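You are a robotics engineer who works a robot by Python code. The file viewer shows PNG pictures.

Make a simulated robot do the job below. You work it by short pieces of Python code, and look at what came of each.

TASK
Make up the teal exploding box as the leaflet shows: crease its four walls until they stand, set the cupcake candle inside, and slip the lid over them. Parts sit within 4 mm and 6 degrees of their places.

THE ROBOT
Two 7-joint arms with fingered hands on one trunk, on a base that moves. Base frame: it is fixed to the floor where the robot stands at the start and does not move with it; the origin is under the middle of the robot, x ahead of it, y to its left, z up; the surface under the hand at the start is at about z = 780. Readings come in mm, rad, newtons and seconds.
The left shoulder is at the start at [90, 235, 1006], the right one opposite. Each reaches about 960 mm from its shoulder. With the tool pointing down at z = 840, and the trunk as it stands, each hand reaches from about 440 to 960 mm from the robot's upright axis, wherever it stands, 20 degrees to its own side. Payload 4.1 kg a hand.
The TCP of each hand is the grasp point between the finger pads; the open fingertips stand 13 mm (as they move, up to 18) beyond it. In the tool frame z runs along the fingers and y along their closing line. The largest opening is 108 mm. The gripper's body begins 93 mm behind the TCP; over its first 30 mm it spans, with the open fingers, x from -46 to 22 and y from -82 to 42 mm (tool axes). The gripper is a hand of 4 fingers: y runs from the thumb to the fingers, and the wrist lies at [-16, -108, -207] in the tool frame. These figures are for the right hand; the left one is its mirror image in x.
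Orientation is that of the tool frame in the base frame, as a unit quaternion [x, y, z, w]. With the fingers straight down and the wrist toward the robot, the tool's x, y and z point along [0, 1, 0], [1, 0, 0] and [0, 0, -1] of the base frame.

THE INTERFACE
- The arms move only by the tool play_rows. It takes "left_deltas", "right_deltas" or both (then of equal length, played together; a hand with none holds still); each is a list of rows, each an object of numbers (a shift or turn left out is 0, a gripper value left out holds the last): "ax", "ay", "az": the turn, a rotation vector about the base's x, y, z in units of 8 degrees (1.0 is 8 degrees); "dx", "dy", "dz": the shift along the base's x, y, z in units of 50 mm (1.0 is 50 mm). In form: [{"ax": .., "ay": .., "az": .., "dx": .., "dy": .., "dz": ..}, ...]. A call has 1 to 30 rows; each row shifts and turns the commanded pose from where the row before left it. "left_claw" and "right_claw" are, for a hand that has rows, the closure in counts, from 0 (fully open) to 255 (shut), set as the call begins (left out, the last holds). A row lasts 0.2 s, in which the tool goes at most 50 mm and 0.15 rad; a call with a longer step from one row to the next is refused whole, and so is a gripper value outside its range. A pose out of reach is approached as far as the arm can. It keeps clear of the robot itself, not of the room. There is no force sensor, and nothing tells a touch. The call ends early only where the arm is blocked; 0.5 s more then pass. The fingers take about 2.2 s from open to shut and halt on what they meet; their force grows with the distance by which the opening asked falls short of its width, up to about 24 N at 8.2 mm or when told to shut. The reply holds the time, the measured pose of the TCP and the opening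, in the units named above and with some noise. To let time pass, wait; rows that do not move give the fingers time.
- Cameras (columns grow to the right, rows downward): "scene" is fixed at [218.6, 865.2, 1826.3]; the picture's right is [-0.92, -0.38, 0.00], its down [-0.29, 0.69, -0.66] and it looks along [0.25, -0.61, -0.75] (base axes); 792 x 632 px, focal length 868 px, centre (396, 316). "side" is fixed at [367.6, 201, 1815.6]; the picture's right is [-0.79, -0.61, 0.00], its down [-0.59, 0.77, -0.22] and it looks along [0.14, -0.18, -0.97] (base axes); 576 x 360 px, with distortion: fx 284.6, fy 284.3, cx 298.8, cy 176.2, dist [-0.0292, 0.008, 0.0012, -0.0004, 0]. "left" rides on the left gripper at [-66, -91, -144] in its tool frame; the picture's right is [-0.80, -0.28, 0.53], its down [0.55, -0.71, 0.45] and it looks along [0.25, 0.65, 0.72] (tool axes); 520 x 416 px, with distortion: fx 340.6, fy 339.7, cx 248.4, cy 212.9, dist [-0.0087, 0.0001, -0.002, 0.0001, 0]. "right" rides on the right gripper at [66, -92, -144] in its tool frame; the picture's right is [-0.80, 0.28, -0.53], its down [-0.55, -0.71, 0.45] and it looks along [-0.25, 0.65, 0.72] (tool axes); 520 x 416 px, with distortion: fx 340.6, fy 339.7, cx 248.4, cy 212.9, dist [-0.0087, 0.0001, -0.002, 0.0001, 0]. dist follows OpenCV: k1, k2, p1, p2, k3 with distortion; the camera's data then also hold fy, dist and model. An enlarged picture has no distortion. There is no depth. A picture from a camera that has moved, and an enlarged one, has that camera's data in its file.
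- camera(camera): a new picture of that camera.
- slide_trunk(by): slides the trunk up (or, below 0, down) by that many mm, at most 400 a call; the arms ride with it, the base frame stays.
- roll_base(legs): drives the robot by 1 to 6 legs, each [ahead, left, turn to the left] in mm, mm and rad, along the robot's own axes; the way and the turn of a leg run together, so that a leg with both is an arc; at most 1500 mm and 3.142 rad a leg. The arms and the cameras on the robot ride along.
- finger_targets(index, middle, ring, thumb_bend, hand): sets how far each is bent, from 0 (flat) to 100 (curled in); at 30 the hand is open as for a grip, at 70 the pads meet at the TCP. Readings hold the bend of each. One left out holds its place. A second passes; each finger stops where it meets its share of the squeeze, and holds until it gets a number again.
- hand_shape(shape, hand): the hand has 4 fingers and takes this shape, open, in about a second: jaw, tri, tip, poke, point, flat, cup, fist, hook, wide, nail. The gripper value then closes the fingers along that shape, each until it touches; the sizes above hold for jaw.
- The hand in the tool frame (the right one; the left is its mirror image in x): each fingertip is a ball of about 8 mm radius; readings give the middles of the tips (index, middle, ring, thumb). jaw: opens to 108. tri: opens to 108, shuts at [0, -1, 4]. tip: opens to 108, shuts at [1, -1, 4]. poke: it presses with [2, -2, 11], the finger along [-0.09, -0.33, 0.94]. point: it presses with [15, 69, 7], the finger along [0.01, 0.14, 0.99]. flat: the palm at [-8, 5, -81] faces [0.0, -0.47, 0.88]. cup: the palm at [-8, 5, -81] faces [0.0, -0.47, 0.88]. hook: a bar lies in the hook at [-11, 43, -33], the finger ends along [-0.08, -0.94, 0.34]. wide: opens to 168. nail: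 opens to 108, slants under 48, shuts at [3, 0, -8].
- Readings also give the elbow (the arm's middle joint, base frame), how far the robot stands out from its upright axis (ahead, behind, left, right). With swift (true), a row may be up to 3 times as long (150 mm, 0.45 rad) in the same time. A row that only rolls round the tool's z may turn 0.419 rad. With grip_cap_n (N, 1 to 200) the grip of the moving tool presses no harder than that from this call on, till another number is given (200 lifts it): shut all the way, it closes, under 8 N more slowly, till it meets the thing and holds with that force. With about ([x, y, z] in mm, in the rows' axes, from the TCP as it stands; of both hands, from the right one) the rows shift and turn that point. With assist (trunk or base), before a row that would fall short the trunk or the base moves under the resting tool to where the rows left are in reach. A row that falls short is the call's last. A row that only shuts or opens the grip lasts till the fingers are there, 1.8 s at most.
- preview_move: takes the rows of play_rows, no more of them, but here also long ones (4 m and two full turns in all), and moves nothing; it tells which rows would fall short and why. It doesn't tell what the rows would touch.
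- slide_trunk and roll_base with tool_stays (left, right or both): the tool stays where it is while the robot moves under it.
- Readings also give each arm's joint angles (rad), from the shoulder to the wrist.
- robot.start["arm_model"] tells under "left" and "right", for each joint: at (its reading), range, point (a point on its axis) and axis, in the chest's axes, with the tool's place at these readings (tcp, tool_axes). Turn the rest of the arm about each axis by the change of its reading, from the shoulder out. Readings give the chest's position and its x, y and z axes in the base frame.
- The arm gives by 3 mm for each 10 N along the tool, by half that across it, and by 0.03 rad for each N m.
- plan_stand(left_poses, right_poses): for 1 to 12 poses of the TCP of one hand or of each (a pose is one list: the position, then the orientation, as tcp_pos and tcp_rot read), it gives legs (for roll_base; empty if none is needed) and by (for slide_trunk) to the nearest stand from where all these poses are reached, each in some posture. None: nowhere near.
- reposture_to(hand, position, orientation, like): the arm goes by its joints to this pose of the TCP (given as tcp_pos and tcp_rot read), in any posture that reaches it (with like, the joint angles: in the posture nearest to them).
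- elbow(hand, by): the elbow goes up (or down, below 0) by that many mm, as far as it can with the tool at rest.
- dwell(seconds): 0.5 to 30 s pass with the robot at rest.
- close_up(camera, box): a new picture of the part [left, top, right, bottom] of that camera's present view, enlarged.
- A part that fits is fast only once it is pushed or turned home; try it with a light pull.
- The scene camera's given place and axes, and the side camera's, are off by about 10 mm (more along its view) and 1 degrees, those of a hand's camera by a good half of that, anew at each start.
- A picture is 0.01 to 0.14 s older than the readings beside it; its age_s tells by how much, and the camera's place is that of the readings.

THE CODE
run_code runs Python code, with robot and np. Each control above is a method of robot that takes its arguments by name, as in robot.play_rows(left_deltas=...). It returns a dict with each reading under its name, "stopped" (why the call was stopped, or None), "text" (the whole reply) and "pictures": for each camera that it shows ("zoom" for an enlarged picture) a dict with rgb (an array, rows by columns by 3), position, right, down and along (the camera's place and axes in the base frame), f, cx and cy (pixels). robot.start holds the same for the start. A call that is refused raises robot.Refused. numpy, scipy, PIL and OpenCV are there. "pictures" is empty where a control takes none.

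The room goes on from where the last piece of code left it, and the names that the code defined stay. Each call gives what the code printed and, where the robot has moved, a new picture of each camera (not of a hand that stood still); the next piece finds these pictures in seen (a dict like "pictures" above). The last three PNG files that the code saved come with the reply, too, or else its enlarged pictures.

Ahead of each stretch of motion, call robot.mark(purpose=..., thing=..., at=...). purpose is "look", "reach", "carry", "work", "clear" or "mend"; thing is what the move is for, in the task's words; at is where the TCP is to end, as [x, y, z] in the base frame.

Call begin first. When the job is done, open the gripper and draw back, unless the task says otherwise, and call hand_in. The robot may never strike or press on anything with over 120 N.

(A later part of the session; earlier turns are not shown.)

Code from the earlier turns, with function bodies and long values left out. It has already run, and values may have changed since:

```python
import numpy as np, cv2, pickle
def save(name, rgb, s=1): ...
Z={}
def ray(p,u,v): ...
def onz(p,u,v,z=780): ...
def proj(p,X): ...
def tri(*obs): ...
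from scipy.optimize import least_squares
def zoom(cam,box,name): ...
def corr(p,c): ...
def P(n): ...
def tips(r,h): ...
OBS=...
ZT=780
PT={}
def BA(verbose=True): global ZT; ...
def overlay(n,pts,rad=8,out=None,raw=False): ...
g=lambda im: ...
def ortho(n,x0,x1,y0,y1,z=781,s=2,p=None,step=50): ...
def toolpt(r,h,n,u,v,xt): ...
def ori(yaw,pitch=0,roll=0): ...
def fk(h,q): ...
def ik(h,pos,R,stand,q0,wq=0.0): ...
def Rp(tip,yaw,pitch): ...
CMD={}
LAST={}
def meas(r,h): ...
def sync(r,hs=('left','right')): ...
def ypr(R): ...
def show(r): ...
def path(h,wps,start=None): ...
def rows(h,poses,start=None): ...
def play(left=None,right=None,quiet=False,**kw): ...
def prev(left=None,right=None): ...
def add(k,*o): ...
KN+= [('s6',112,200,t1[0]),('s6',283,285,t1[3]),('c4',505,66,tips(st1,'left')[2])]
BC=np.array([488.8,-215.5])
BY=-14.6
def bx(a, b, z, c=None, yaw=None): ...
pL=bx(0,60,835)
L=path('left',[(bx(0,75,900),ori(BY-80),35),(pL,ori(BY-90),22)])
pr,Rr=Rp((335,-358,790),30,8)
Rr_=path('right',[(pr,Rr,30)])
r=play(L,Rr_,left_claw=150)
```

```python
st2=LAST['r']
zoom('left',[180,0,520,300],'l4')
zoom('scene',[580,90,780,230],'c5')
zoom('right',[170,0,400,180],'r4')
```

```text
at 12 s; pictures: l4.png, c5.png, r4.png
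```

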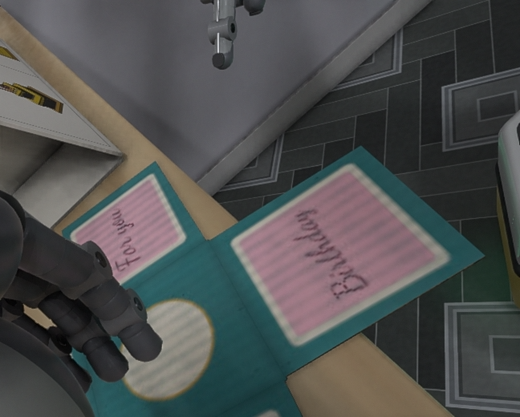

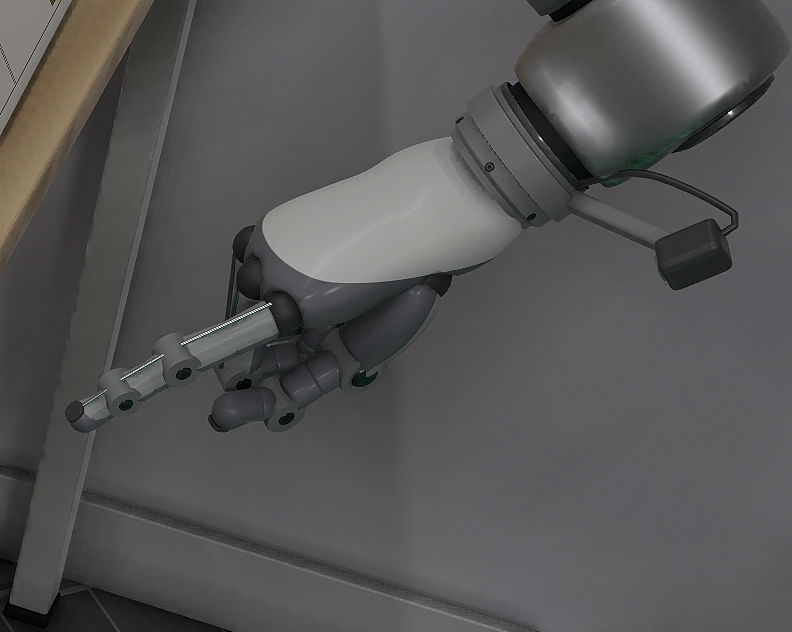

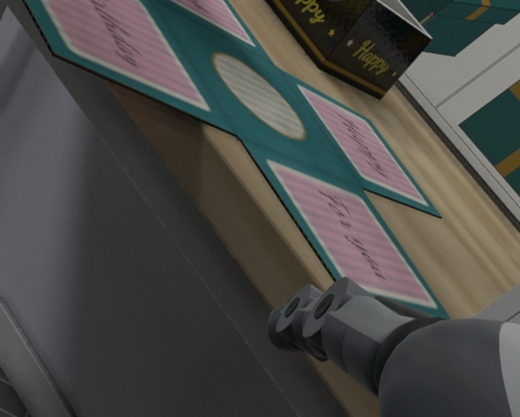

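```python
add('F2',('l4',157,161)); add('B1',('l4',361,146),('r4',55,54)); add('B2',('l4',485,256)); add('cFB',('l4',209,240),('r4',241,137)); add('cBM',('l4',287,376))
add('H2',('r4',441,216)); add('cHF',('r4',364,190)); add('Kmm0',('r4',380,100))
t2=tips(st2,'right'); KN+=[('c5',82,417,t2[0]),('l4',222,60,t2[0]),('l4',146,346,tips(st2,'left')[0]),('l4',112,366,tips(st2,'left')[1])]
BA(False)
for k in ['cMH','cBM','cFB','cHF','B1','B2','F2','F1','H1','H2','M1','M2']: print(k,PT[k],end='; ')
for nm,u,v,xt in [('mcp',287,315,6),('pip',183,373,20),('dip',126,404,20),('tip',82,417,12.7),('th2',287,418,20),('th1',366,380,20),('cam',695,255,66)]:
    print(nm,toolpt(st2,'right','c5',u,v,xt))
print('edge',onz(P('l4'),238,222,ZT),onz(P('l4'),364,333,ZT),onz(P('l4'),453,414,ZT),onz(P('l4'),2,12,ZT),onz(P('r4'),205,137,ZT),onz(P('r4'),310,275,ZT))
```

```text
cost 182.2866431038053 ZT 779.3724632255479 +- 0.8282628493858457
scene [5.68, -2.67, 24.08, -1.05, 0.12, 0.53]
side [-2.05, -0.75, -1.96, -0.24, 0.01, 0.04]
left [-3.9, -9.39, -2.17, -0.05, -0.12, -0.71]
right [-2.22, -7.29, -5.13, 0.37, 0.29, -0.89]
  res Kmm s2 [ 0.2 -2. ]
  res Rb0 s4 [1.  1.6]
  res cHF r2 [0.4 2.2]
  res Kmm0 l3 [ 0.9 -1.9]
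  res Kmm0 r4 [-46.9 -21.9]
  res kn c2 [ 0.5 -2.4]
  res kn l4 [ 0.8 -2.5]
cMH [ 550.8 -180.6  780.8]; cBM [ 453.7 -155.5  780.8]; cFB [ 428.8 -252.1  780.9]; cHF [ 525.1 -277.2  780.9]; B1 [ 337.8 -222.3  780.6]; B2 [ 360.5 -135.6  781.9]; F2 [ 409.5 -344.3  780.9]; F1 [ 496.  -367.2  780.9]; H1 [ 640.8 -209.5  780.8]; H2 [ 618.1 -295.6  781. ]; M1 [483.2 -65.5 780.9]; M2 [569.6 -87.5 780.8]; mcp [  6.   24.4 -80.1]
pip [ 20.   70.2 -58.4]
dip [ 20.   90.8 -40.6]
tip [ 12.7 104.5 -26.8]
th2 [ 20.   11.6 -33.8]
th1 [ 20.  -17.6 -56. ]
cam [  66.  -105.8 -162.6]
edge [ 409.3 -246.6  779.4] [ 415.8 -146.8  779.4] [ 419.5 -101.   779.4] [ 364.5 -893.5  779.4] [ 401.5 -253.2  779.4] [ 396.9 -327.9  779.4]
at 12 s; pictures: none, as the robot has not moved
```

```python
OBS['Kmm0']=OBS['Kmm0'][:3]; BA(False)
BC=np.mean([PT[k][:2] for k in ['cMH','cBM','cFB','cHF']],0); print(BC)
TIPF=np.array([12.7,103.8,-26.4])
pL=bx(0,61,790.5)
L=path('left',[(bx(0,61,800),None,12),(pL,None,3.5)])
pr,Rr=Rp((322,-362,768),30,20)
Rr_=path('right',[(pr,Rr,12,2.5)]); prev(None,Rr_)
robot.mark(purpose='reach',thing='teal exploding box',at=pL.tolist())
r=play(L,Rr_); print(r['left_fingertips']); print(tips(r,'left'),tips(r,'right')[0])
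```

```text
cost 46.389864709876676 ZT 779.3983333827983 +- 0.824715037493167
scene [5.08, -3.11, 24.19, -1.08, 0.15, 0.52]
side [-2.38, -1.08, -2.01, -0.26, 0.03, 0.04]
left [-3.73, -9.62, -2.33, -0.08, -0.14, -0.68]
right [-1.85, -7.59, -5.28, 0.3, 0.23, -0.83]
  res Kmm s2 [ 0.2 -2. ]
  res P1 l3 [-0.1 -1.8]
  res Rb0 s4 [1.  1.6]
  res cHF r2 [0.7 2.2]
  res kn c2 [ 0.5 -2.4]
  res kn l4 [ 0.7 -2.5]
[ 489.4 -216.2]
right every row is in reach
right fingertips at the last pose, as now bent (base frame): [[322.0, -361.0, 769.0], [234.0, -440.0, 762.0], [237.0, -457.0, 768.0], [267.0, -396.0, 747.0]]
l [ 503.7 -158.1  793.6] [-104.5   -0.1    0.1] err [-1.1 -0.9  3.1] [ 0.1 -0.1  0.1] open 45.1 bend [54.0, 54.0, 54.0, 53.0] elb [242.9, 107.7, 968.7]
r [ 253.1 -418.   709.3] [29.8 19.7  0.1] err [ 1.4 -0.7  1.6] [-0.   0.3 -0.1] open 54.3 bend [0.0, 99.0, 100.0, 100.0] elb [-36.9, -801.5, 971.6]
t 13.9
[[-9.2, 29.9, 3.4], [10.0, 30.1, 4.0], [26.9, 29.4, 0.2], [3.4, -31.5, 3.6]]
[[ 487.3 -184.7  790.1]
 [ 505.9 -189.7  789.6]
 [ 522.4 -193.3  793.4]
 [ 514.9 -128.4  790.1]] [ 323.8 -362.9  769.2]
at 14 s; pictures: scene, right, left, side
```

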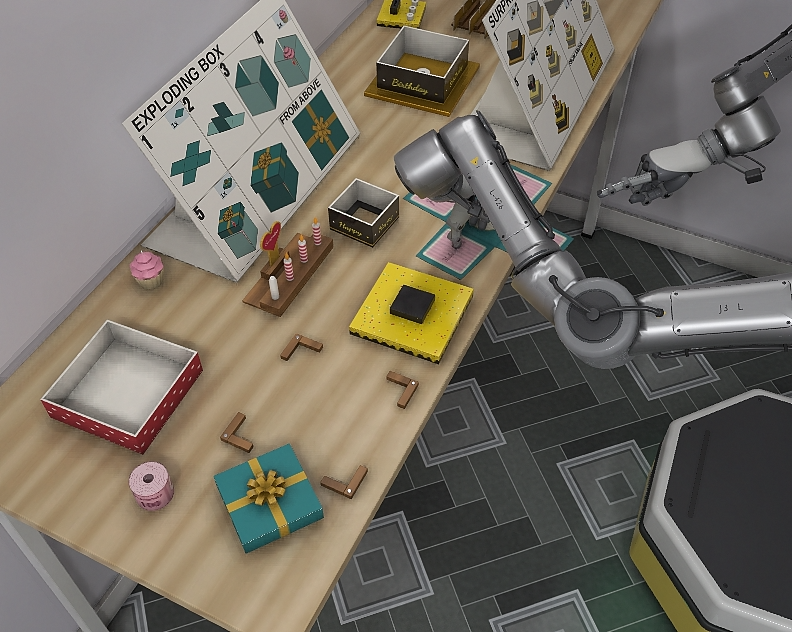

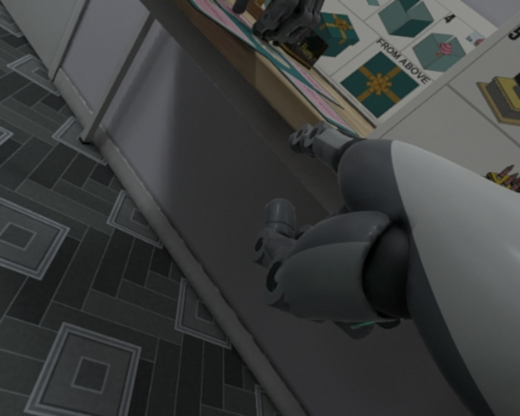

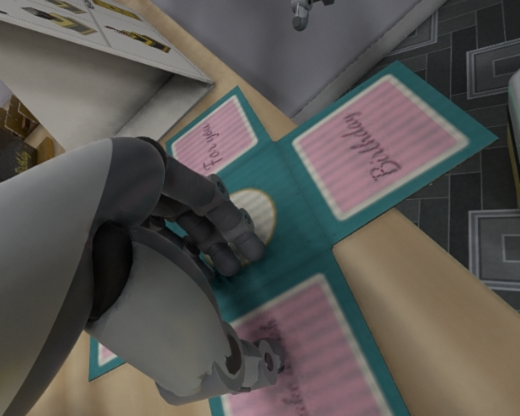

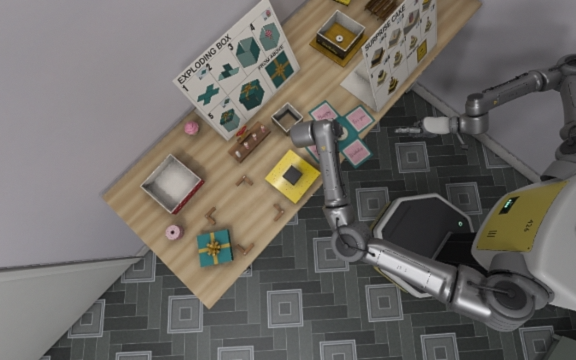

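```python
p0=CMD['left'][0]; pe=p0+[-44,5,-0.8]
robot.mark(purpose='work',thing='teal exploding box',at=pe.tolist())
r=play(path('left',[(p0+[-3,0.3,-0.8],None,5),(pe,None,9)])); print(r['left_fingertips'])
zoom('left',[120,30,520,350],'l5'); zoom('side',[290,85,400,185],'s8')
```

```text
l [ 460.4 -155.3  795.4] [-104.4    0.1    0.2] err [-0.4 -3.1  5.7] [-0.1 -0.2  0.2] open 44.0 bend [54.0, 54.0, 54.0, 54.0] elb [221.6, 141.3, 944.8]
r [ 252.  -417.9  708.9] [29.8 19.7  0.1] err [ 0.3 -0.6  1.2] [-0.   0.3 -0.1] open 54.3 bend [0.0, 99.0, 100.0, 100.0] elb [-34.6, -802.8, 969.4]
t 15.4
[[-9.6, 28.7, 4.6], [10.0, 30.1, 4.0], [26.9, 29.4, 0.2], [2.6, -30.4, 3.1]]
at 15 s; pictures: scene, left, side, l5.png, s8.png
```

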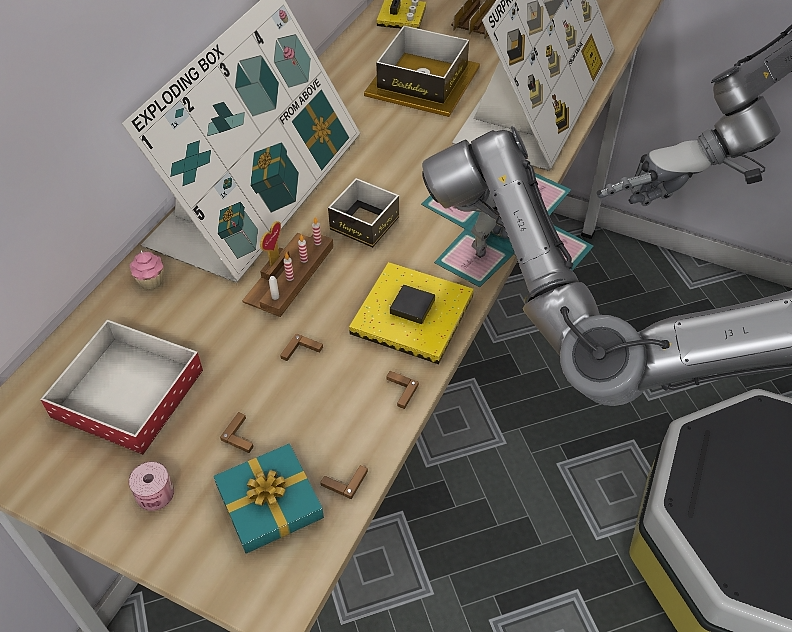

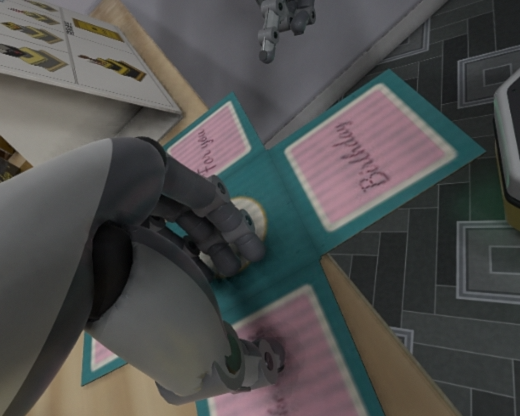

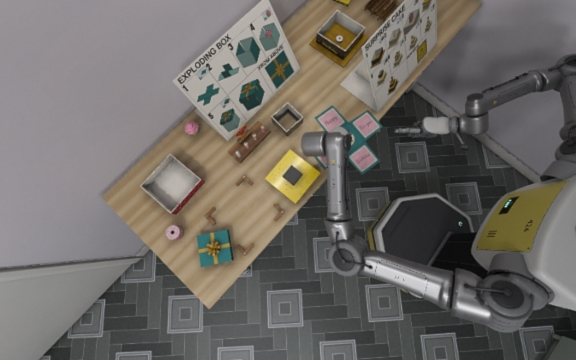

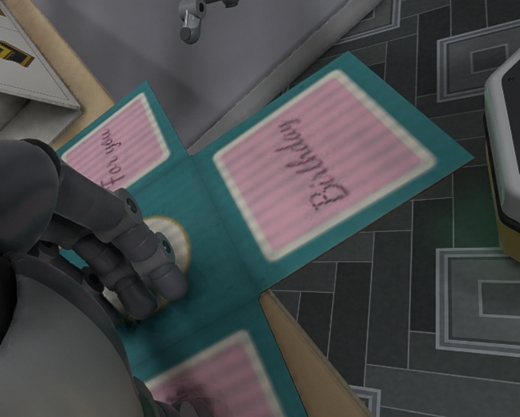

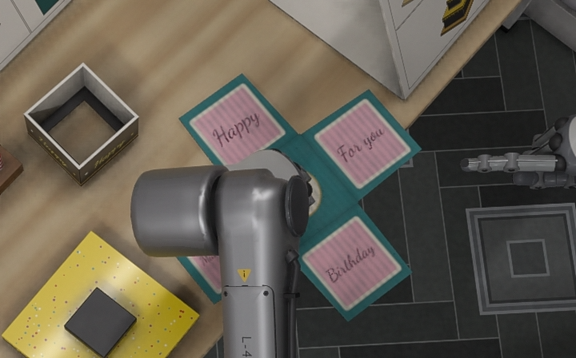

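```python
WD={'H':0,'M':90,'B':180,'F':270}; WL=94.5; WH=44.5; Z0=781.0
BOX=dict(x=445.,y=-211.,yaw=-14.6,H=0.,M=0.,B=0.,F=0.)
def ut(w,b=None):
    b=b or BOX; a=np.radians(b['yaw']+WD[w]); return np.array([np.cos(a),np.sin(a),0]),np.array([-np.sin(a),np.cos(a),0])
def wpt(w,r,s,th=None,d=0,b=None):
    # point at r along the wall from its hinge, s sideways, d outside of the wall's middle plane
    b=b or BOX; u,t=ut(w,b); th=np.radians(b[w] if th is None else th); z=np.array([0,0,1.])
    return np.array([b['x'],b['y'],Z0])+50*u+r*(u*np.cos(th)+z*np.sin(th))+s*t+d*(u*np.sin(th)-z*np.cos(th))
def cpt(k,b=None):
    if k[0]=='c': return wpt({'cMH':'H','cBM':'M','cFB':'B','cHF':'F'}[k],0,49.5,0,b=b)
    return wpt(k[0],WL,WH if k[1]=='1' else -WH,b=b)
def fitbox(obs,free=('x','y','yaw'),apply=True):
    Q={n:P(n) for k,n,u,v in obs}
    def f(x):
        b=dict(BOX); b.update(zip(free,x)); r=[]
        for k,n,u,v in obs:
            X=cpt(k,b); r+=list((proj(Q[n],X)[0]-[u,v])*np.linalg.norm(X-Q[n]['position'])/Q[n]['f'])
        return np.array(r)
    s=least_squares(f,[BOX[k] for k in free],loss='soft_l1')
    b=dict(BOX); b.update(zip(free,map(float,s.x)))
    if apply: BOX.update(b)
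    print({k:round(v,1) for k,v in b.items()}); print([(o[0],o[1],np.round(e,1).tolist()) for o,e in zip(obs,s.fun.reshape(-1,2))])
def drawbox(n,out=None,gam=1.0):
    p=P(n); im=np.ascontiguousarray((255*(Z[n]['rgb']/255.)**gam).astype(np.uint8))
    for w in WD:
        q=proj(p,np.array([wpt(w,0,48.5),wpt(w,WL,WH),wpt(w,WL,-WH),wpt(w,0,-48.5)]))
        cv2.polylines(im,[np.round(q*8).astype(np.int32)],True,(255,255,0),1,cv2.LINE_AA,3)
    if out: save(out,im)
    return im
fitbox([('H1','s8',179,119),('H2','s8',242,73),('F1','s8',369,89),('F2','s8',422,150),('B1','s8',411,272),('B2','s8',348,320),('F2','l5',146,81),('B1','l5',348,53),('B2','l5',474,158),('cFB','l5',190,155),('cBM','l5',260,293)])
edge=lambda y:427+0.08*y
for s in(-20,-26,-30):
    q=wpt('F',76,s,0); print(s,q,edge(q[1])-q[0])
```

```text
{'x': 454.2, 'y': -212.9, 'yaw': -15.1, 'H': 0.0, 'M': 0.0, 'B': 0.0, 'F': 0.0}
[('H1', 's8', [0.3, -0.6]), ('H2', 's8', [0.2, 0.5]), ('F1', 's8', [-0.2, 0.2]), ('F2', 's8', [-0.5, -1.2]), ('B1', 's8', [1.5, 0.3]), ('B2', 's8', [0.4, 1.8]), ('F2', 'l5', [-0.3, -0.5]), ('B1', 'l5', [-0.2, 0.0]), ('B2', 'l5', [-0.6, 0.5]), ('cFB', 'l5', [0.8, 0.3]), ('cBM', 'l5', [0.0, 1.5])]
-20 [ 402.  -329.3  781. ] -1.3352581058343844
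-26 [ 396.2 -327.7  781. ] 4.58170965907334
-30 [ 392.3 -326.7  781. ] 8.526354835678546
at 15 s; pictures: none, as the robot has not moved
```

```python
def ROFF(): 
    return np.array([0.8,-0.6,1.3])   # measured minus tracked command, right hand
def rp(tip,yaw,pitch=20):
    p,R=Rp(tip,yaw,pitch); return (p-ROFF(),R)
RY=30
def sF(th): return np.interp(th,[12,40],[-34,-22])
pre=wpt('F',78,-34,0); pre[2]=760; print(pre,edge(pre[1])-pre[0])
Rr_=path('right',[(*rp(pre+[-20,-10,0],RY),22),(*rp(pre,RY),12)])
ths=[0,6,12,19,27,35,43,51,59,67,75,83,90,95,98]
Rr_+=[rp(wpt('F',78,sF(t),t,9),RY) for t in ths]
prev(None,Rr_)
robot.mark(purpose='work',thing='first wall of the teal exploding box',at=Rr_[-1][0].tolist())
r=play(None,Rr_); print(r['right_fingertips'],tips(r,'right')[0],wpt('F',78,-22,98,9))
zoom('scene',[420,110,640,290],'c6'); zoom('right',[130,0,420,230],'r5'); zoom('side',[290,85,400,185],'s9')
```

```text
[ 388.  -327.6  760. ] 12.839162486839939
right every row is in reach
right fingertips at the last pose, as now bent (base frame): [[420.0, -252.0, 859.0], [332.0, -331.0, 852.0], [335.0, -348.0, 858.0], [365.0, -287.0, 838.0]]
l [ 459.6 -155.1  795.1] [-104.4    0.1    0.4] err [-1.2 -2.9  5.4] [-0.2 -0.3  0.2] open 45.1 bend [54.0, 54.0, 54.0, 53.0] elb [224.8, 145.7, 948.9]
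r [ 351.1 -309.5  798. ] [29.8 19.8  0.1] err [ 1.8 -1.3  0.1] [-0.   0.3 -0.2] open 57.1 bend [0.0, 99.0, 100.0, 100.0] elb [95.7, -720.7, 931.0]
t 19.9
[[12.3, 107.4, -30.2], [-11.1, -6.4, -60.0], [-26.9, -11.0, -67.5], [11.2, 34.4, -28.1]] [ 423.9 -253.8  862.8] [ 420.4 -253.5  859.5]
at 20 s; pictures: scene, right, side, c6.png, r5.png, s9.png
```

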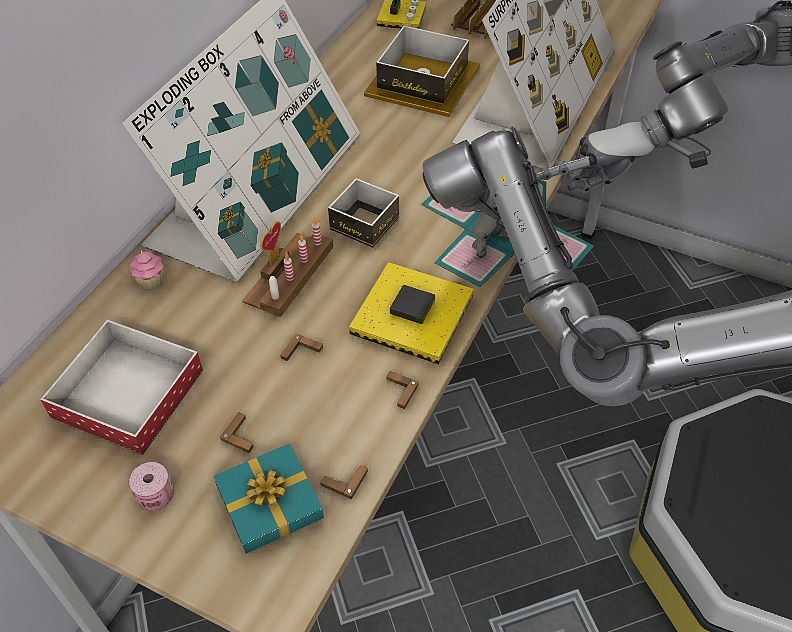

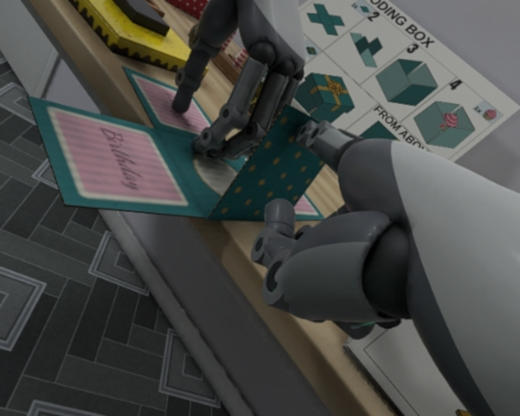

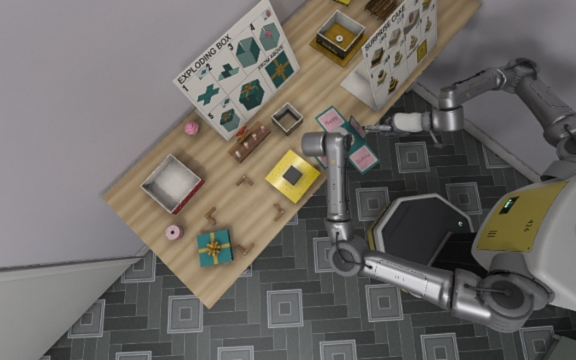

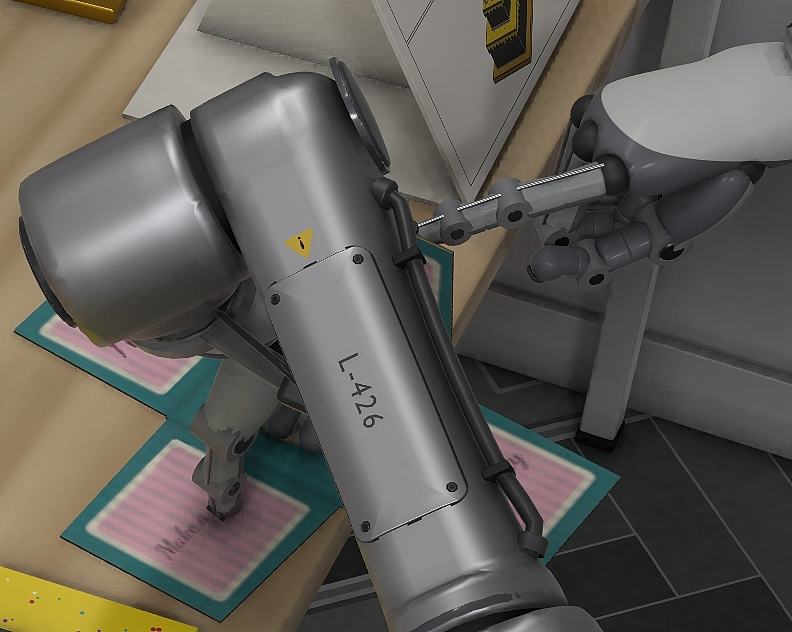

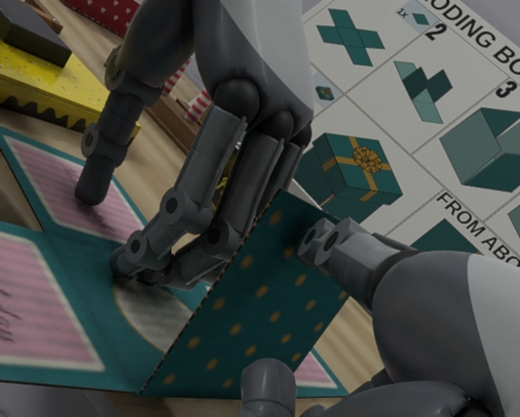

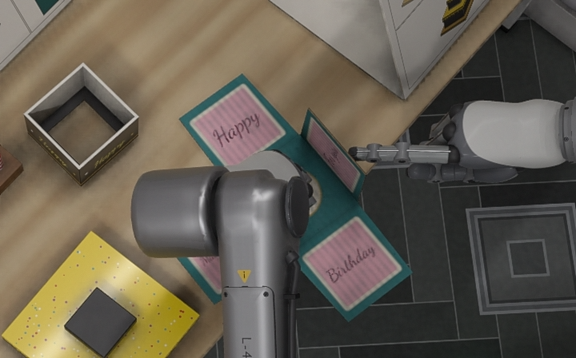

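```python
BOX['F']=98.
fitbox([('H1','s9',179,119),('H2','s9',242,73),('F1','s9',307,108),('F2','s9',365,174),('B1','s9',411,272),('B2','s9',348,320),('F2','r5',281,188),('cFB','r5',141,394),('F2','c6',453,252),('B1','c6',620,476),('M1','c6',221,620),('M2','c6',61,536),('H1','c6',14,333)],('x','y','yaw','F'))
TIPF=np.array([12.3,107.4,-30.2])
Rr_=[rp(wpt('F',78,-22,t,9),RY) for t in [91,84,77,70]]
robot.mark(purpose='work',thing='first wall of the teal exploding box',at=Rr_[-1][0].tolist())
r=play(None,Rr_); print(r['right_fingertips'],tips(r,'right')[0],wpt('F',78,-22,70,9))
zoom('left',[100,0,400,240],'l6'); zoom('right',[130,0,420,230],'r6'); zoom('side',[310,95,400,160],'s10')
```

```text
{'x': 454.6, 'y': -212.9, 'yaw': -15.0, 'H': 0.0, 'M': 0.0, 'B': 0.0, 'F': 99.0}
[('H1', 's9', [-0.3, -0.5]), ('H2', 's9', [-0.5, 0.4]), ('F1', 's9', [0.7, 0.1]), ('F2', 's9', [0.2, 0.4]), ('B1', 's9', [1.4, -0.3]), ('B2', 's9', [0.5, 1.4]), ('F2', 'r5', [1.1, -0.6]), ('cFB', 'r5', [0.5, -0.8]), ('F2', 'c6', [-0.9, 0.3]), ('B1', 'c6', [-0.5, 0.4]), ('M1', 'c6', [0.1, 0.1]), ('M2', 'c6', [0.2, -0.5]), ('H1', 'c6', [-0.1, -1.5])]
l [ 459.5 -155.4  795.5] [-104.4    0.1    0. ] err [-1.3 -3.2  5.8] [-0.1  0.   0.2] open 42.8 bend [53.0, 53.0, 54.0, 55.0] elb [224.8, 145.7, 948.9]
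r [ 339.8 -344.3  786.2] [29.8 19.9  0.2] err [1.6 0.5 1.4] [ 0.1  0.2 -0.2] open 57.4 bend [0.0, 99.0, 100.0, 100.0] elb [62.0, -749.2, 947.4]
t 21.2
[[13.0, 107.1, -30.1], [-11.1, -6.4, -60.0], [-26.9, -11.0, -67.5], [11.2, 34.4, -28.1]] [ 412.  -288.2  850.9] [ 411.3 -289.5  851.2]
at 21 s; pictures: scene, right, side, l6.png, r6.png, s10.png
```

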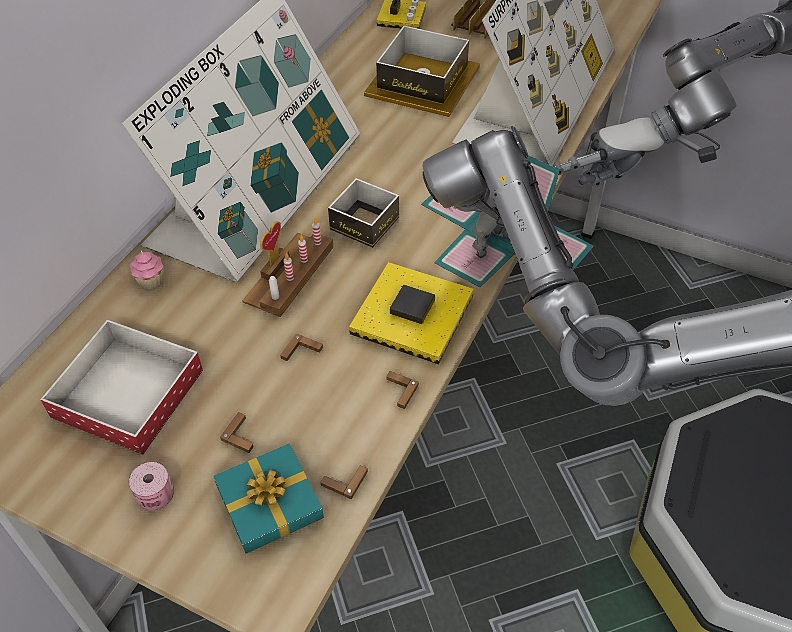

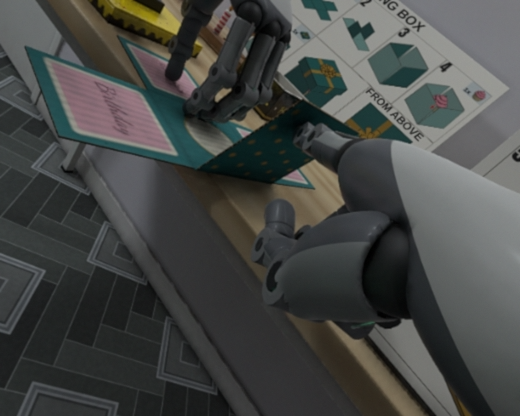

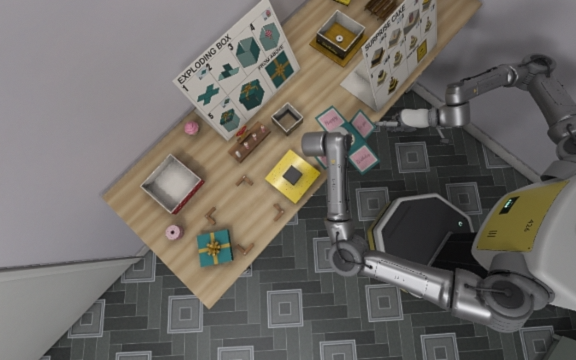

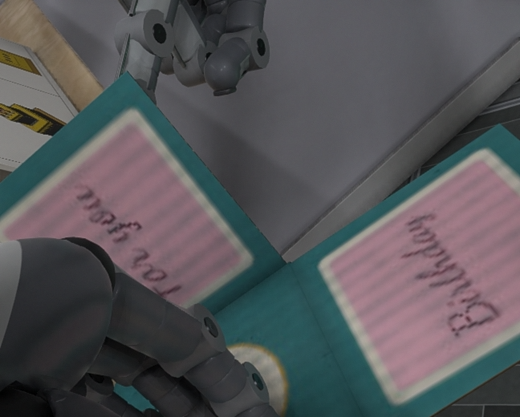

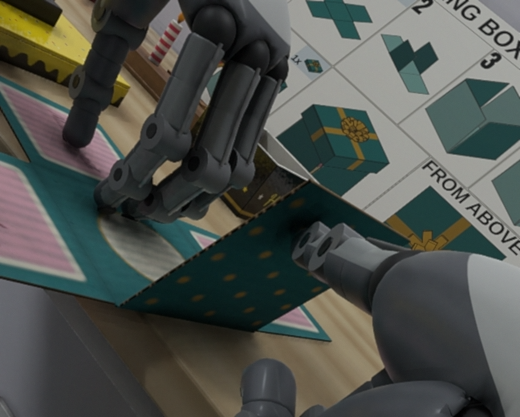

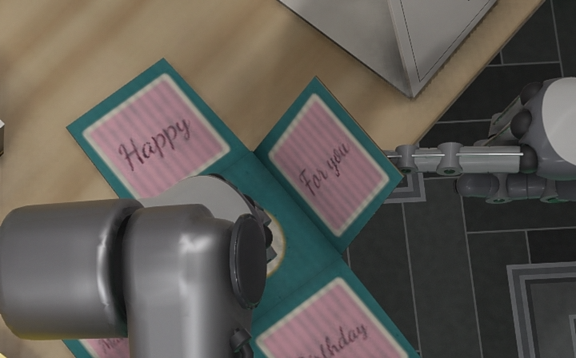

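```python
fitbox([('F1','s10',315,76),('F2','s10',403,177),('F2','l6',127,73),('F2','r6',309,179),('cFB','l6',288,262),('H1','s10',66,127),('H2','s10',163,58)],('F',))
zoom('right',[270,90,350,170],'r7')
```

```text
{'x': 454.6, 'y': -212.9, 'yaw': -15.0, 'H': 0.0, 'M': 0.0, 'B': 0.0, 'F': 72.4}
[('F1', 's10', [-1.0, 0.0]), ('F2', 's10', [-0.8, -0.5]), ('F2', 'l6', [-2.2, -0.8]), ('F2', 'r6', [1.4, 0.6]), ('cFB', 'l6', [-1.0, -0.1]), ('H1', 's10', [0.1, -0.0]), ('H2', 's10', [-0.3, -0.4])]
at 21 s; pictures: r7.png
```

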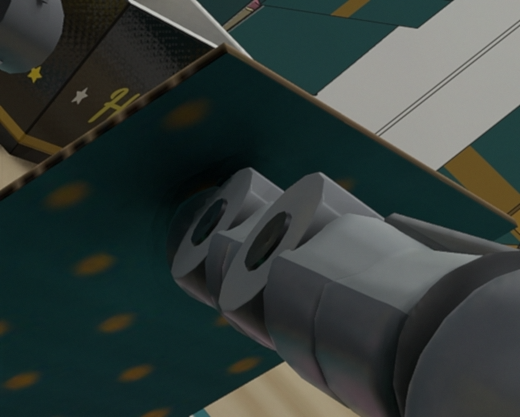

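```python
def tipang(w,tip,d=9):
    u,t=ut(w); v=tip-wpt(w,0,0); a,z=v@u,v[2]; rr=np.hypot(a,z); return np.degrees(np.arctan2(z,a)+np.arcsin(d/rr)),np.sqrt(rr*rr-d*d),v@t
Rr_=[rp(wpt('F',78,-22,t,9),RY) for t in [64,58]]
r=play(None,Rr_); print(tipang('F',tips(r,'right')[0]))
zoom('left',[100,0,400,240],'l6'); zoom('right',[130,0,420,230],'r6'); zoom('side',[310,95,400,160],'s10')
```

```text
l [ 459.1 -155.4  794.7] [-104.4   -0.     0. ] err [-1.7 -3.2  5. ] [0.  0.  0.2] open 38.2 bend [57.0, 56.0, 54.0, 58.0] elb [223.3, 148.0, 945.6]
r [ 335.2 -357.3  776.7] [29.8 19.7  0.1] err [0.5 0.9 0.7] [-0.   0.3 -0.1] open 53.8 bend [0.0, 99.0, 100.0, 100.0] elb [49.7, -763.7, 947.0]
t 22.1
(np.float64(56.20946047866228), np.float64(73.41155943327993), np.float64(-23.4283819794762))
at 22 s; pictures: scene, right, side, l6.png, r6.png, s10.png
```

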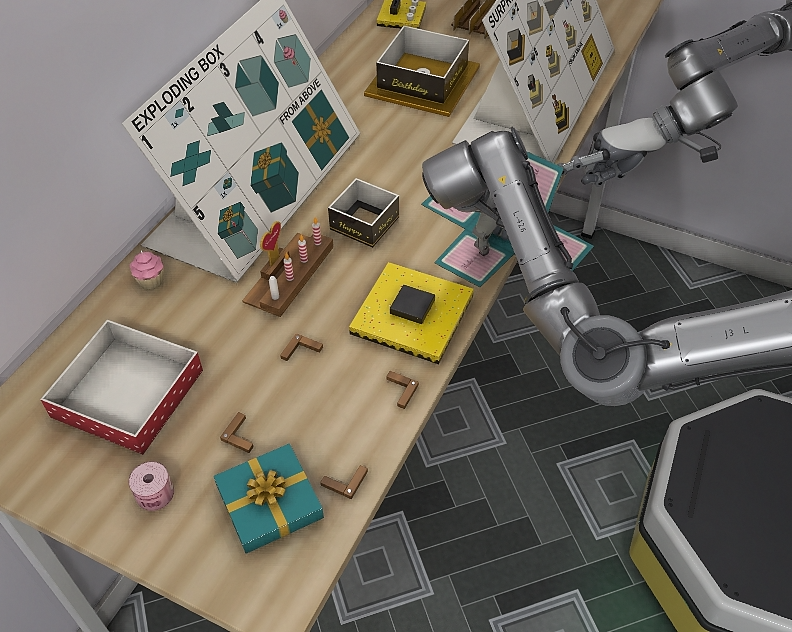

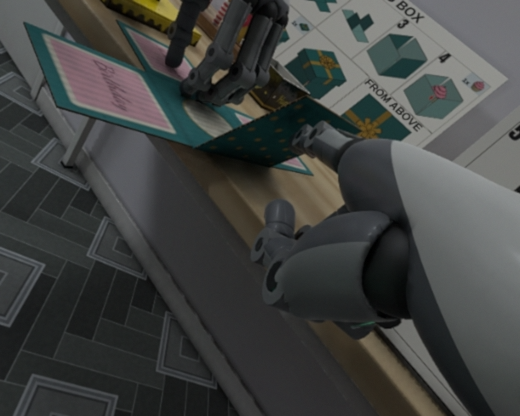

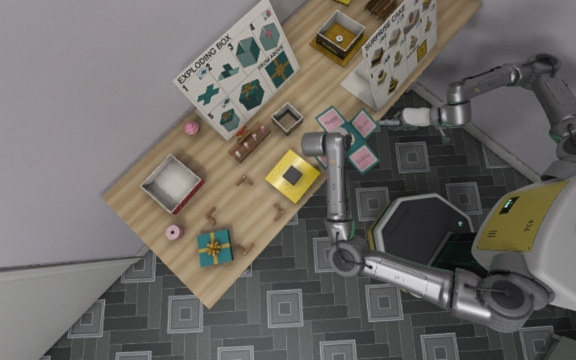

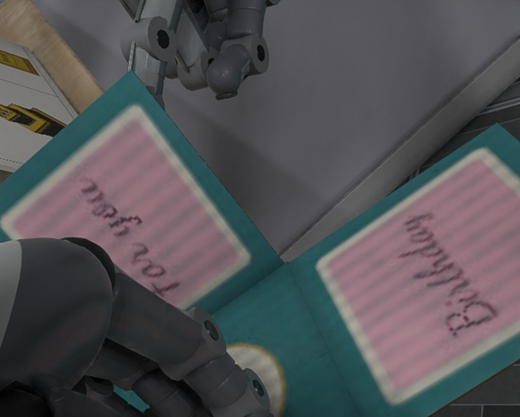

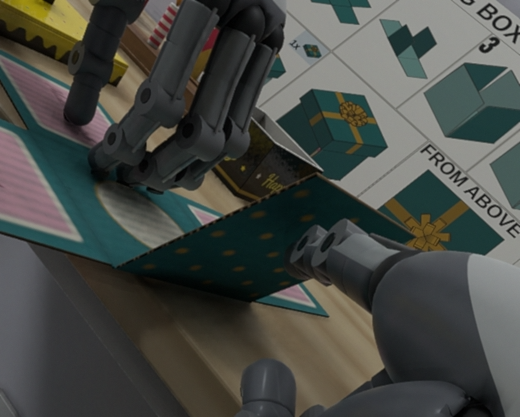

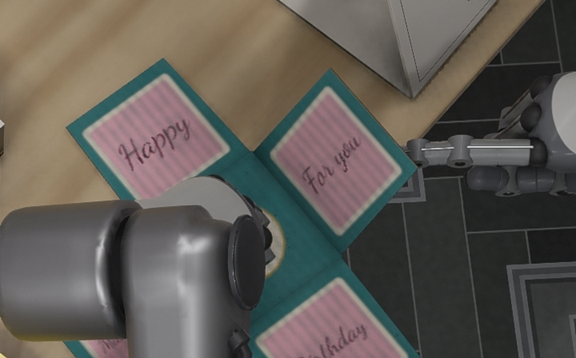

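```python
fitbox([('F1','s10',331,68),('F2','s10',417,169),('F2','l6',132,70),('F2','r6',320,173),('cFB','l6',285,262),('H1','s10',66,127),('H2','s10',163,58)],('F',))
print(LAST['r']['left_fingertips'],LAST['r']['right_fingertips'])
zoom('right',[270,90,350,170],'r7')
```

```text
{'x': 454.6, 'y': -212.9, 'yaw': -15.0, 'H': 0.0, 'M': 0.0, 'B': 0.0, 'F': 61.7}
[('F1', 's10', [-0.7, -0.7]), ('F2', 's10', [0.6, -1.9]), ('F2', 'l6', [-2.1, -0.1]), ('F2', 'r6', [0.4, -0.3]), ('cFB', 'l6', [-0.3, 0.1]), ('H1', 's10', [0.1, -0.0]), ('H2', 's10', [-0.3, -0.4])]
[[-7.2, 26.5, 3.8], [9.5, 27.2, 3.8], [26.9, 29.4, 0.2], [0.5, -21.3, 2.4]] [[12.7, 104.6, -26.5], [-11.1, -6.4, -60.0], [-26.9, -11.0, -67.5], [11.2, 34.4, -28.1]]
at 22 s; pictures: r7.png
```

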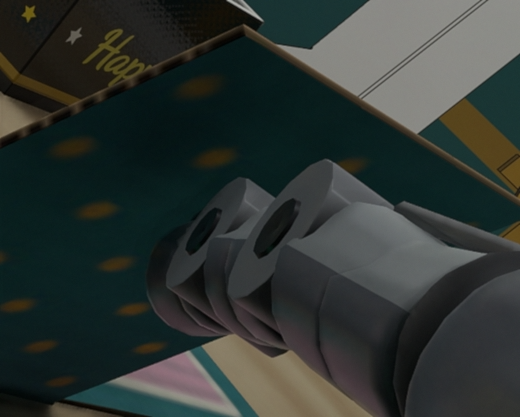

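```python
LOFF=np.array([-1.2,-2.2,1.5])
def B(a,b,z): return bx(a,b,z,np.array([BOX['x'],BOX['y']]),BOX['yaw'])
p0=CMD['left'][0]; pe=B(88,0,791.3)-LOFF
robot.mark(purpose='reach',thing='far flap of the teal exploding box, to hold it',at=(pe+LOFF).tolist())
r=play(path('left',[(p0+[0,0,14],None,7)]),quiet=True)
r=play(path('left',[(B(40,45,812)-LOFF,None,20),(B(80,6,810)-LOFF,None,20),(B(88,0,801)-LOFF,None,10),(B(88,0,795)-LOFF,None,4),(pe,None,2)]),left_claw=120)
print(r['left_fingertips'],tips(r,'left'))
zoom('side',[310,95,400,170],'s10')
```

```text
l [ 541.  -237.9  794.5] [-104.5    0.1    0. ] err [ 0.2 -4.4  4.7] [-0.1  0.   0.1] open 55.3 bend [49.0, 49.0, 49.0, 51.0] elb [266.7, 3.7, 1005.0]
r [ 334.1 -357.9  776.9] [29.8 19.7  0.1] err [-0.6  0.3  0.9] [-0.   0.3 -0.1] open 53.8 bend [0.0, 99.0, 100.0, 100.0] elb [49.8, -758.6, 947.5]
t 25.9
[[-8.6, 36.1, 3.5], [10.4, 36.3, 4.0], [28.0, 35.5, 0.3], [3.7, -36.5, 2.9]] [[ 523.6 -270.7  791.1]
 [ 542.  -275.7  790.6]
 [ 559.2 -279.3  794.3]
 [ 553.7 -203.5  791.5]]
at 26 s; pictures: scene, left, side, s10.png
```

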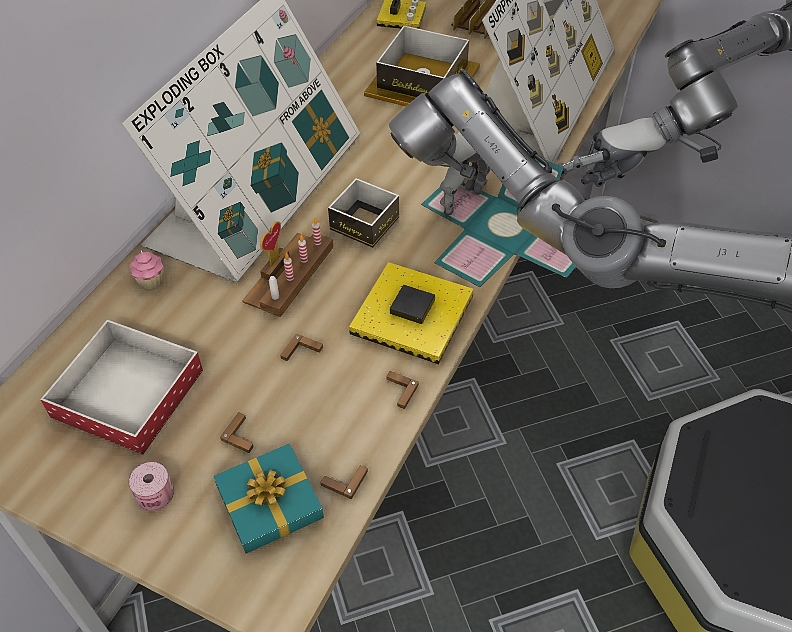

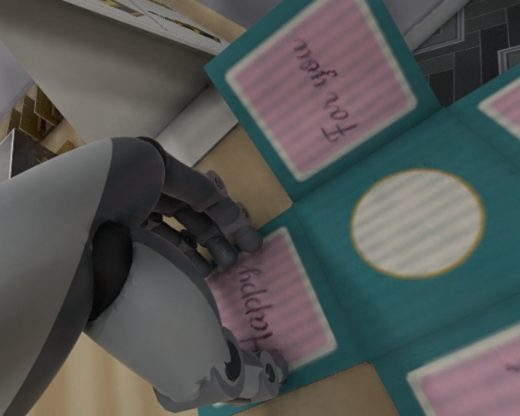

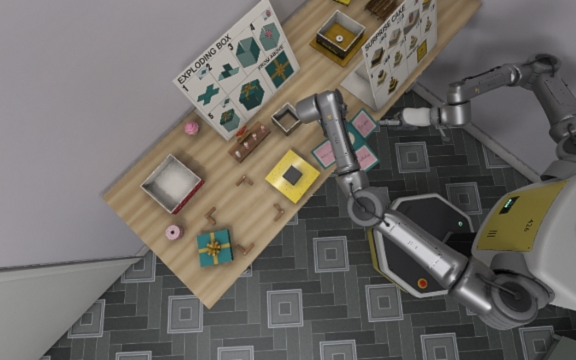

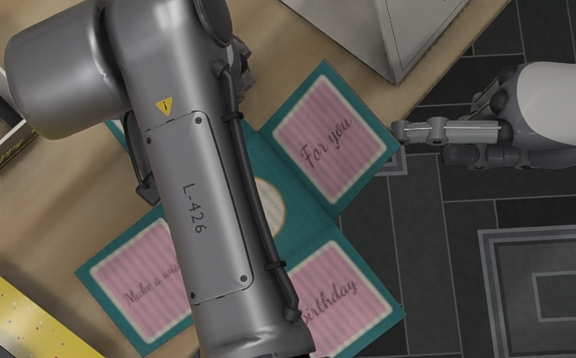

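```python
TIPF=np.array([12.5,106,-28.5])
Rr_=[rp(wpt('F',78,-22,t,9),RY) for t in [64,72,81,90,99,107,114,120,124,126]]
robot.mark(purpose='work',thing='first wall of the teal exploding box',at=Rr_[-1][0].tolist())
r=play(None,Rr_); print(r['right_fingertips'][0],tipang('F',tips(r,'right')[0]),r['left_fingertips'])
zoom('left',[180,0,520,330],'l6'); zoom('right',[130,40,420,270],'r6'); zoom('side',[310,95,400,170],'s10')
```

```text
l [ 540.8 -238.2  794.5] [-104.5    0.2    0.3] err [-0.  -4.7  4.7] [-0.3 -0.2  0.1] open 57.6 bend [49.0, 49.0, 49.0, 48.0] elb [262.7, 7.6, 1008.6]
r [ 359.3 -272.6  786.9] [29.7 19.8  0.3] err [1.3 0.8 1.8] [ 0.2  0.3 -0.2] open 54.5 bend [0.0, 99.0, 100.0, 100.0] elb [116.1, -691.7, 908.5]
t 28.4
[13.3, 104.3, -27.1] (np.float64(127.33435656705325), np.float64(77.14581712402956), np.float64(-22.69399697901131)) [[-8.6, 36.1, 3.5], [10.4, 36.3, 4.0], [28.0, 35.5, 0.3], [4.2, -37.1, 2.3]]
at 28 s; pictures: scene, right, side, l6.png, r6.png, s10.png
```

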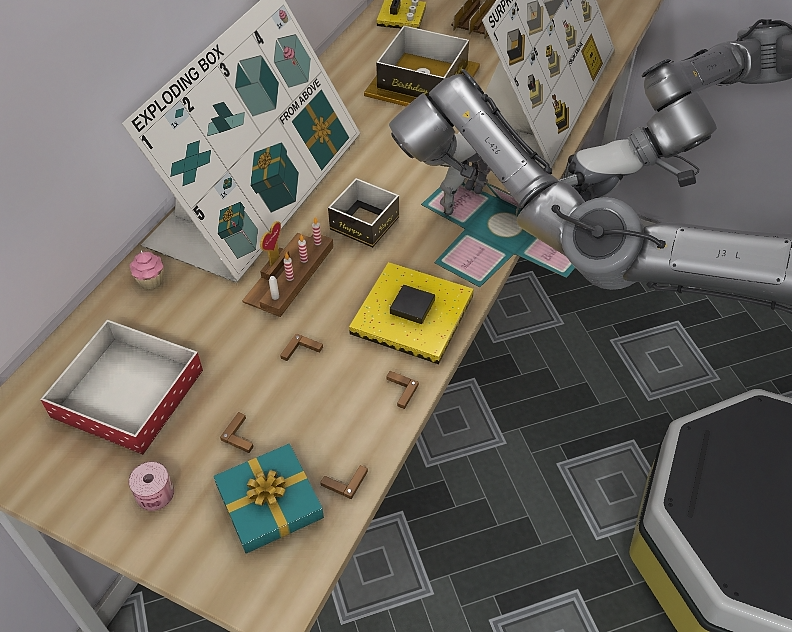

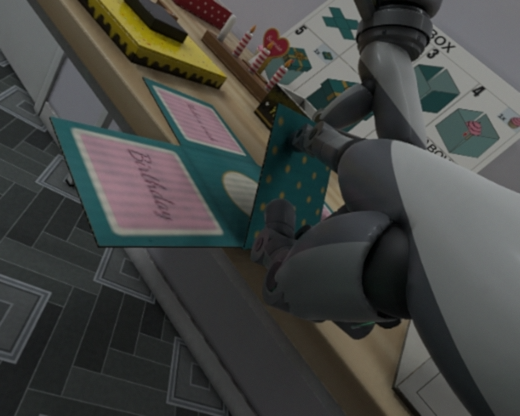

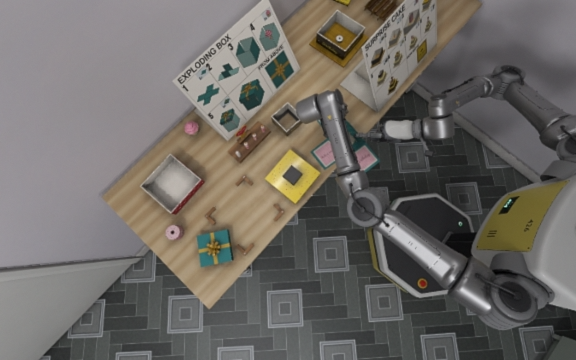

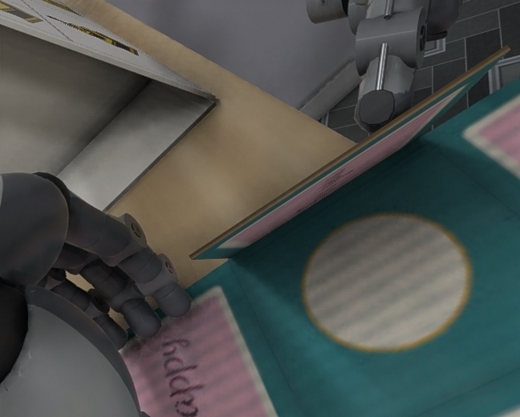

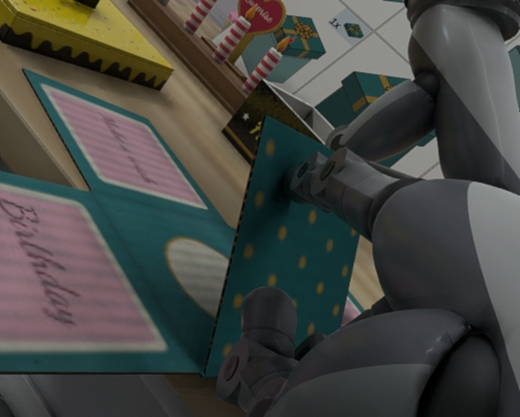

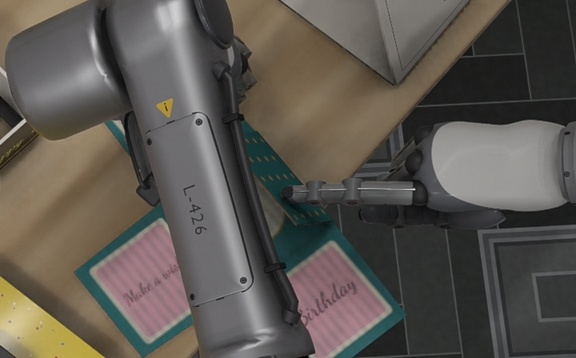

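```python
BOX['F']=127
fitbox([('F1','l6',191,257),('F2','l6',508,48),('F2','r6',266,116),('cFB','r6',204,374),('M1','r6',24,70),('cBM','r6',91,191),('M1','s10',143,357),('M2','s10',74,272),('B1','s10',405,314),('cHF','l6',226,259)],('x','y','yaw','F'))
Rr_=[rp(wpt('F',78,-22,t,9),RY) for t in [121,113,105,97,89,81]]
r=play(None,Rr_); print(r['right_fingertips'][0],tipang('F',tips(r,'right')[0]))
zoom('left',[160,0,520,300],'l7'); zoom('right',[130,40,420,270],'r7'); zoom('side',[310,95,400,170],'s11')
```

```text
{'x': 454.1, 'y': -212.5, 'yaw': -15.2, 'H': 0.0, 'M': 0.0, 'B': 0.0, 'F': 125.8}
[('F1', 'l6', [0.2, 0.3]), ('F2', 'l6', [-0.7, 0.8]), ('F2', 'r6', [0.9, -0.1]), ('cFB', 'r6', [0.2, -0.8]), ('M1', 'r6', [0.9, -0.6]), ('cBM', 'r6', [1.3, -0.2]), ('M1', 's10', [0.2, 0.7]), ('M2', 's10', [0.4, 0.3]), ('B1', 's10', [1.2, 1.3]), ('cHF', 'l6', [1.2, -0.2])]
l [ 541.2 -238.1  794.5] [-104.4    0.2    0.3] err [ 0.4 -4.6  4.7] [-0.3 -0.2  0.2] open 56.8 bend [50.0, 49.0, 49.0, 49.0] elb [264.4, 7.2, 1007.0]
r [ 341.1 -331.4  793.9] [29.8 19.9  0.2] err [-0.7 -0.9  1.6] [ 0.1  0.2 -0.2] open 53.9 bend [0.0, 99.0, 100.0, 100.0] elb [75.2, -740.7, 943.0]
t 30.1
[13.3, 103.7, -26.2] (np.float64(79.6612798923272), np.float64(75.6564003303009), np.float64(-24.446856151663674))
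at 30 s; pictures: scene, right, side, l7.png, r7.png, s11.png
```

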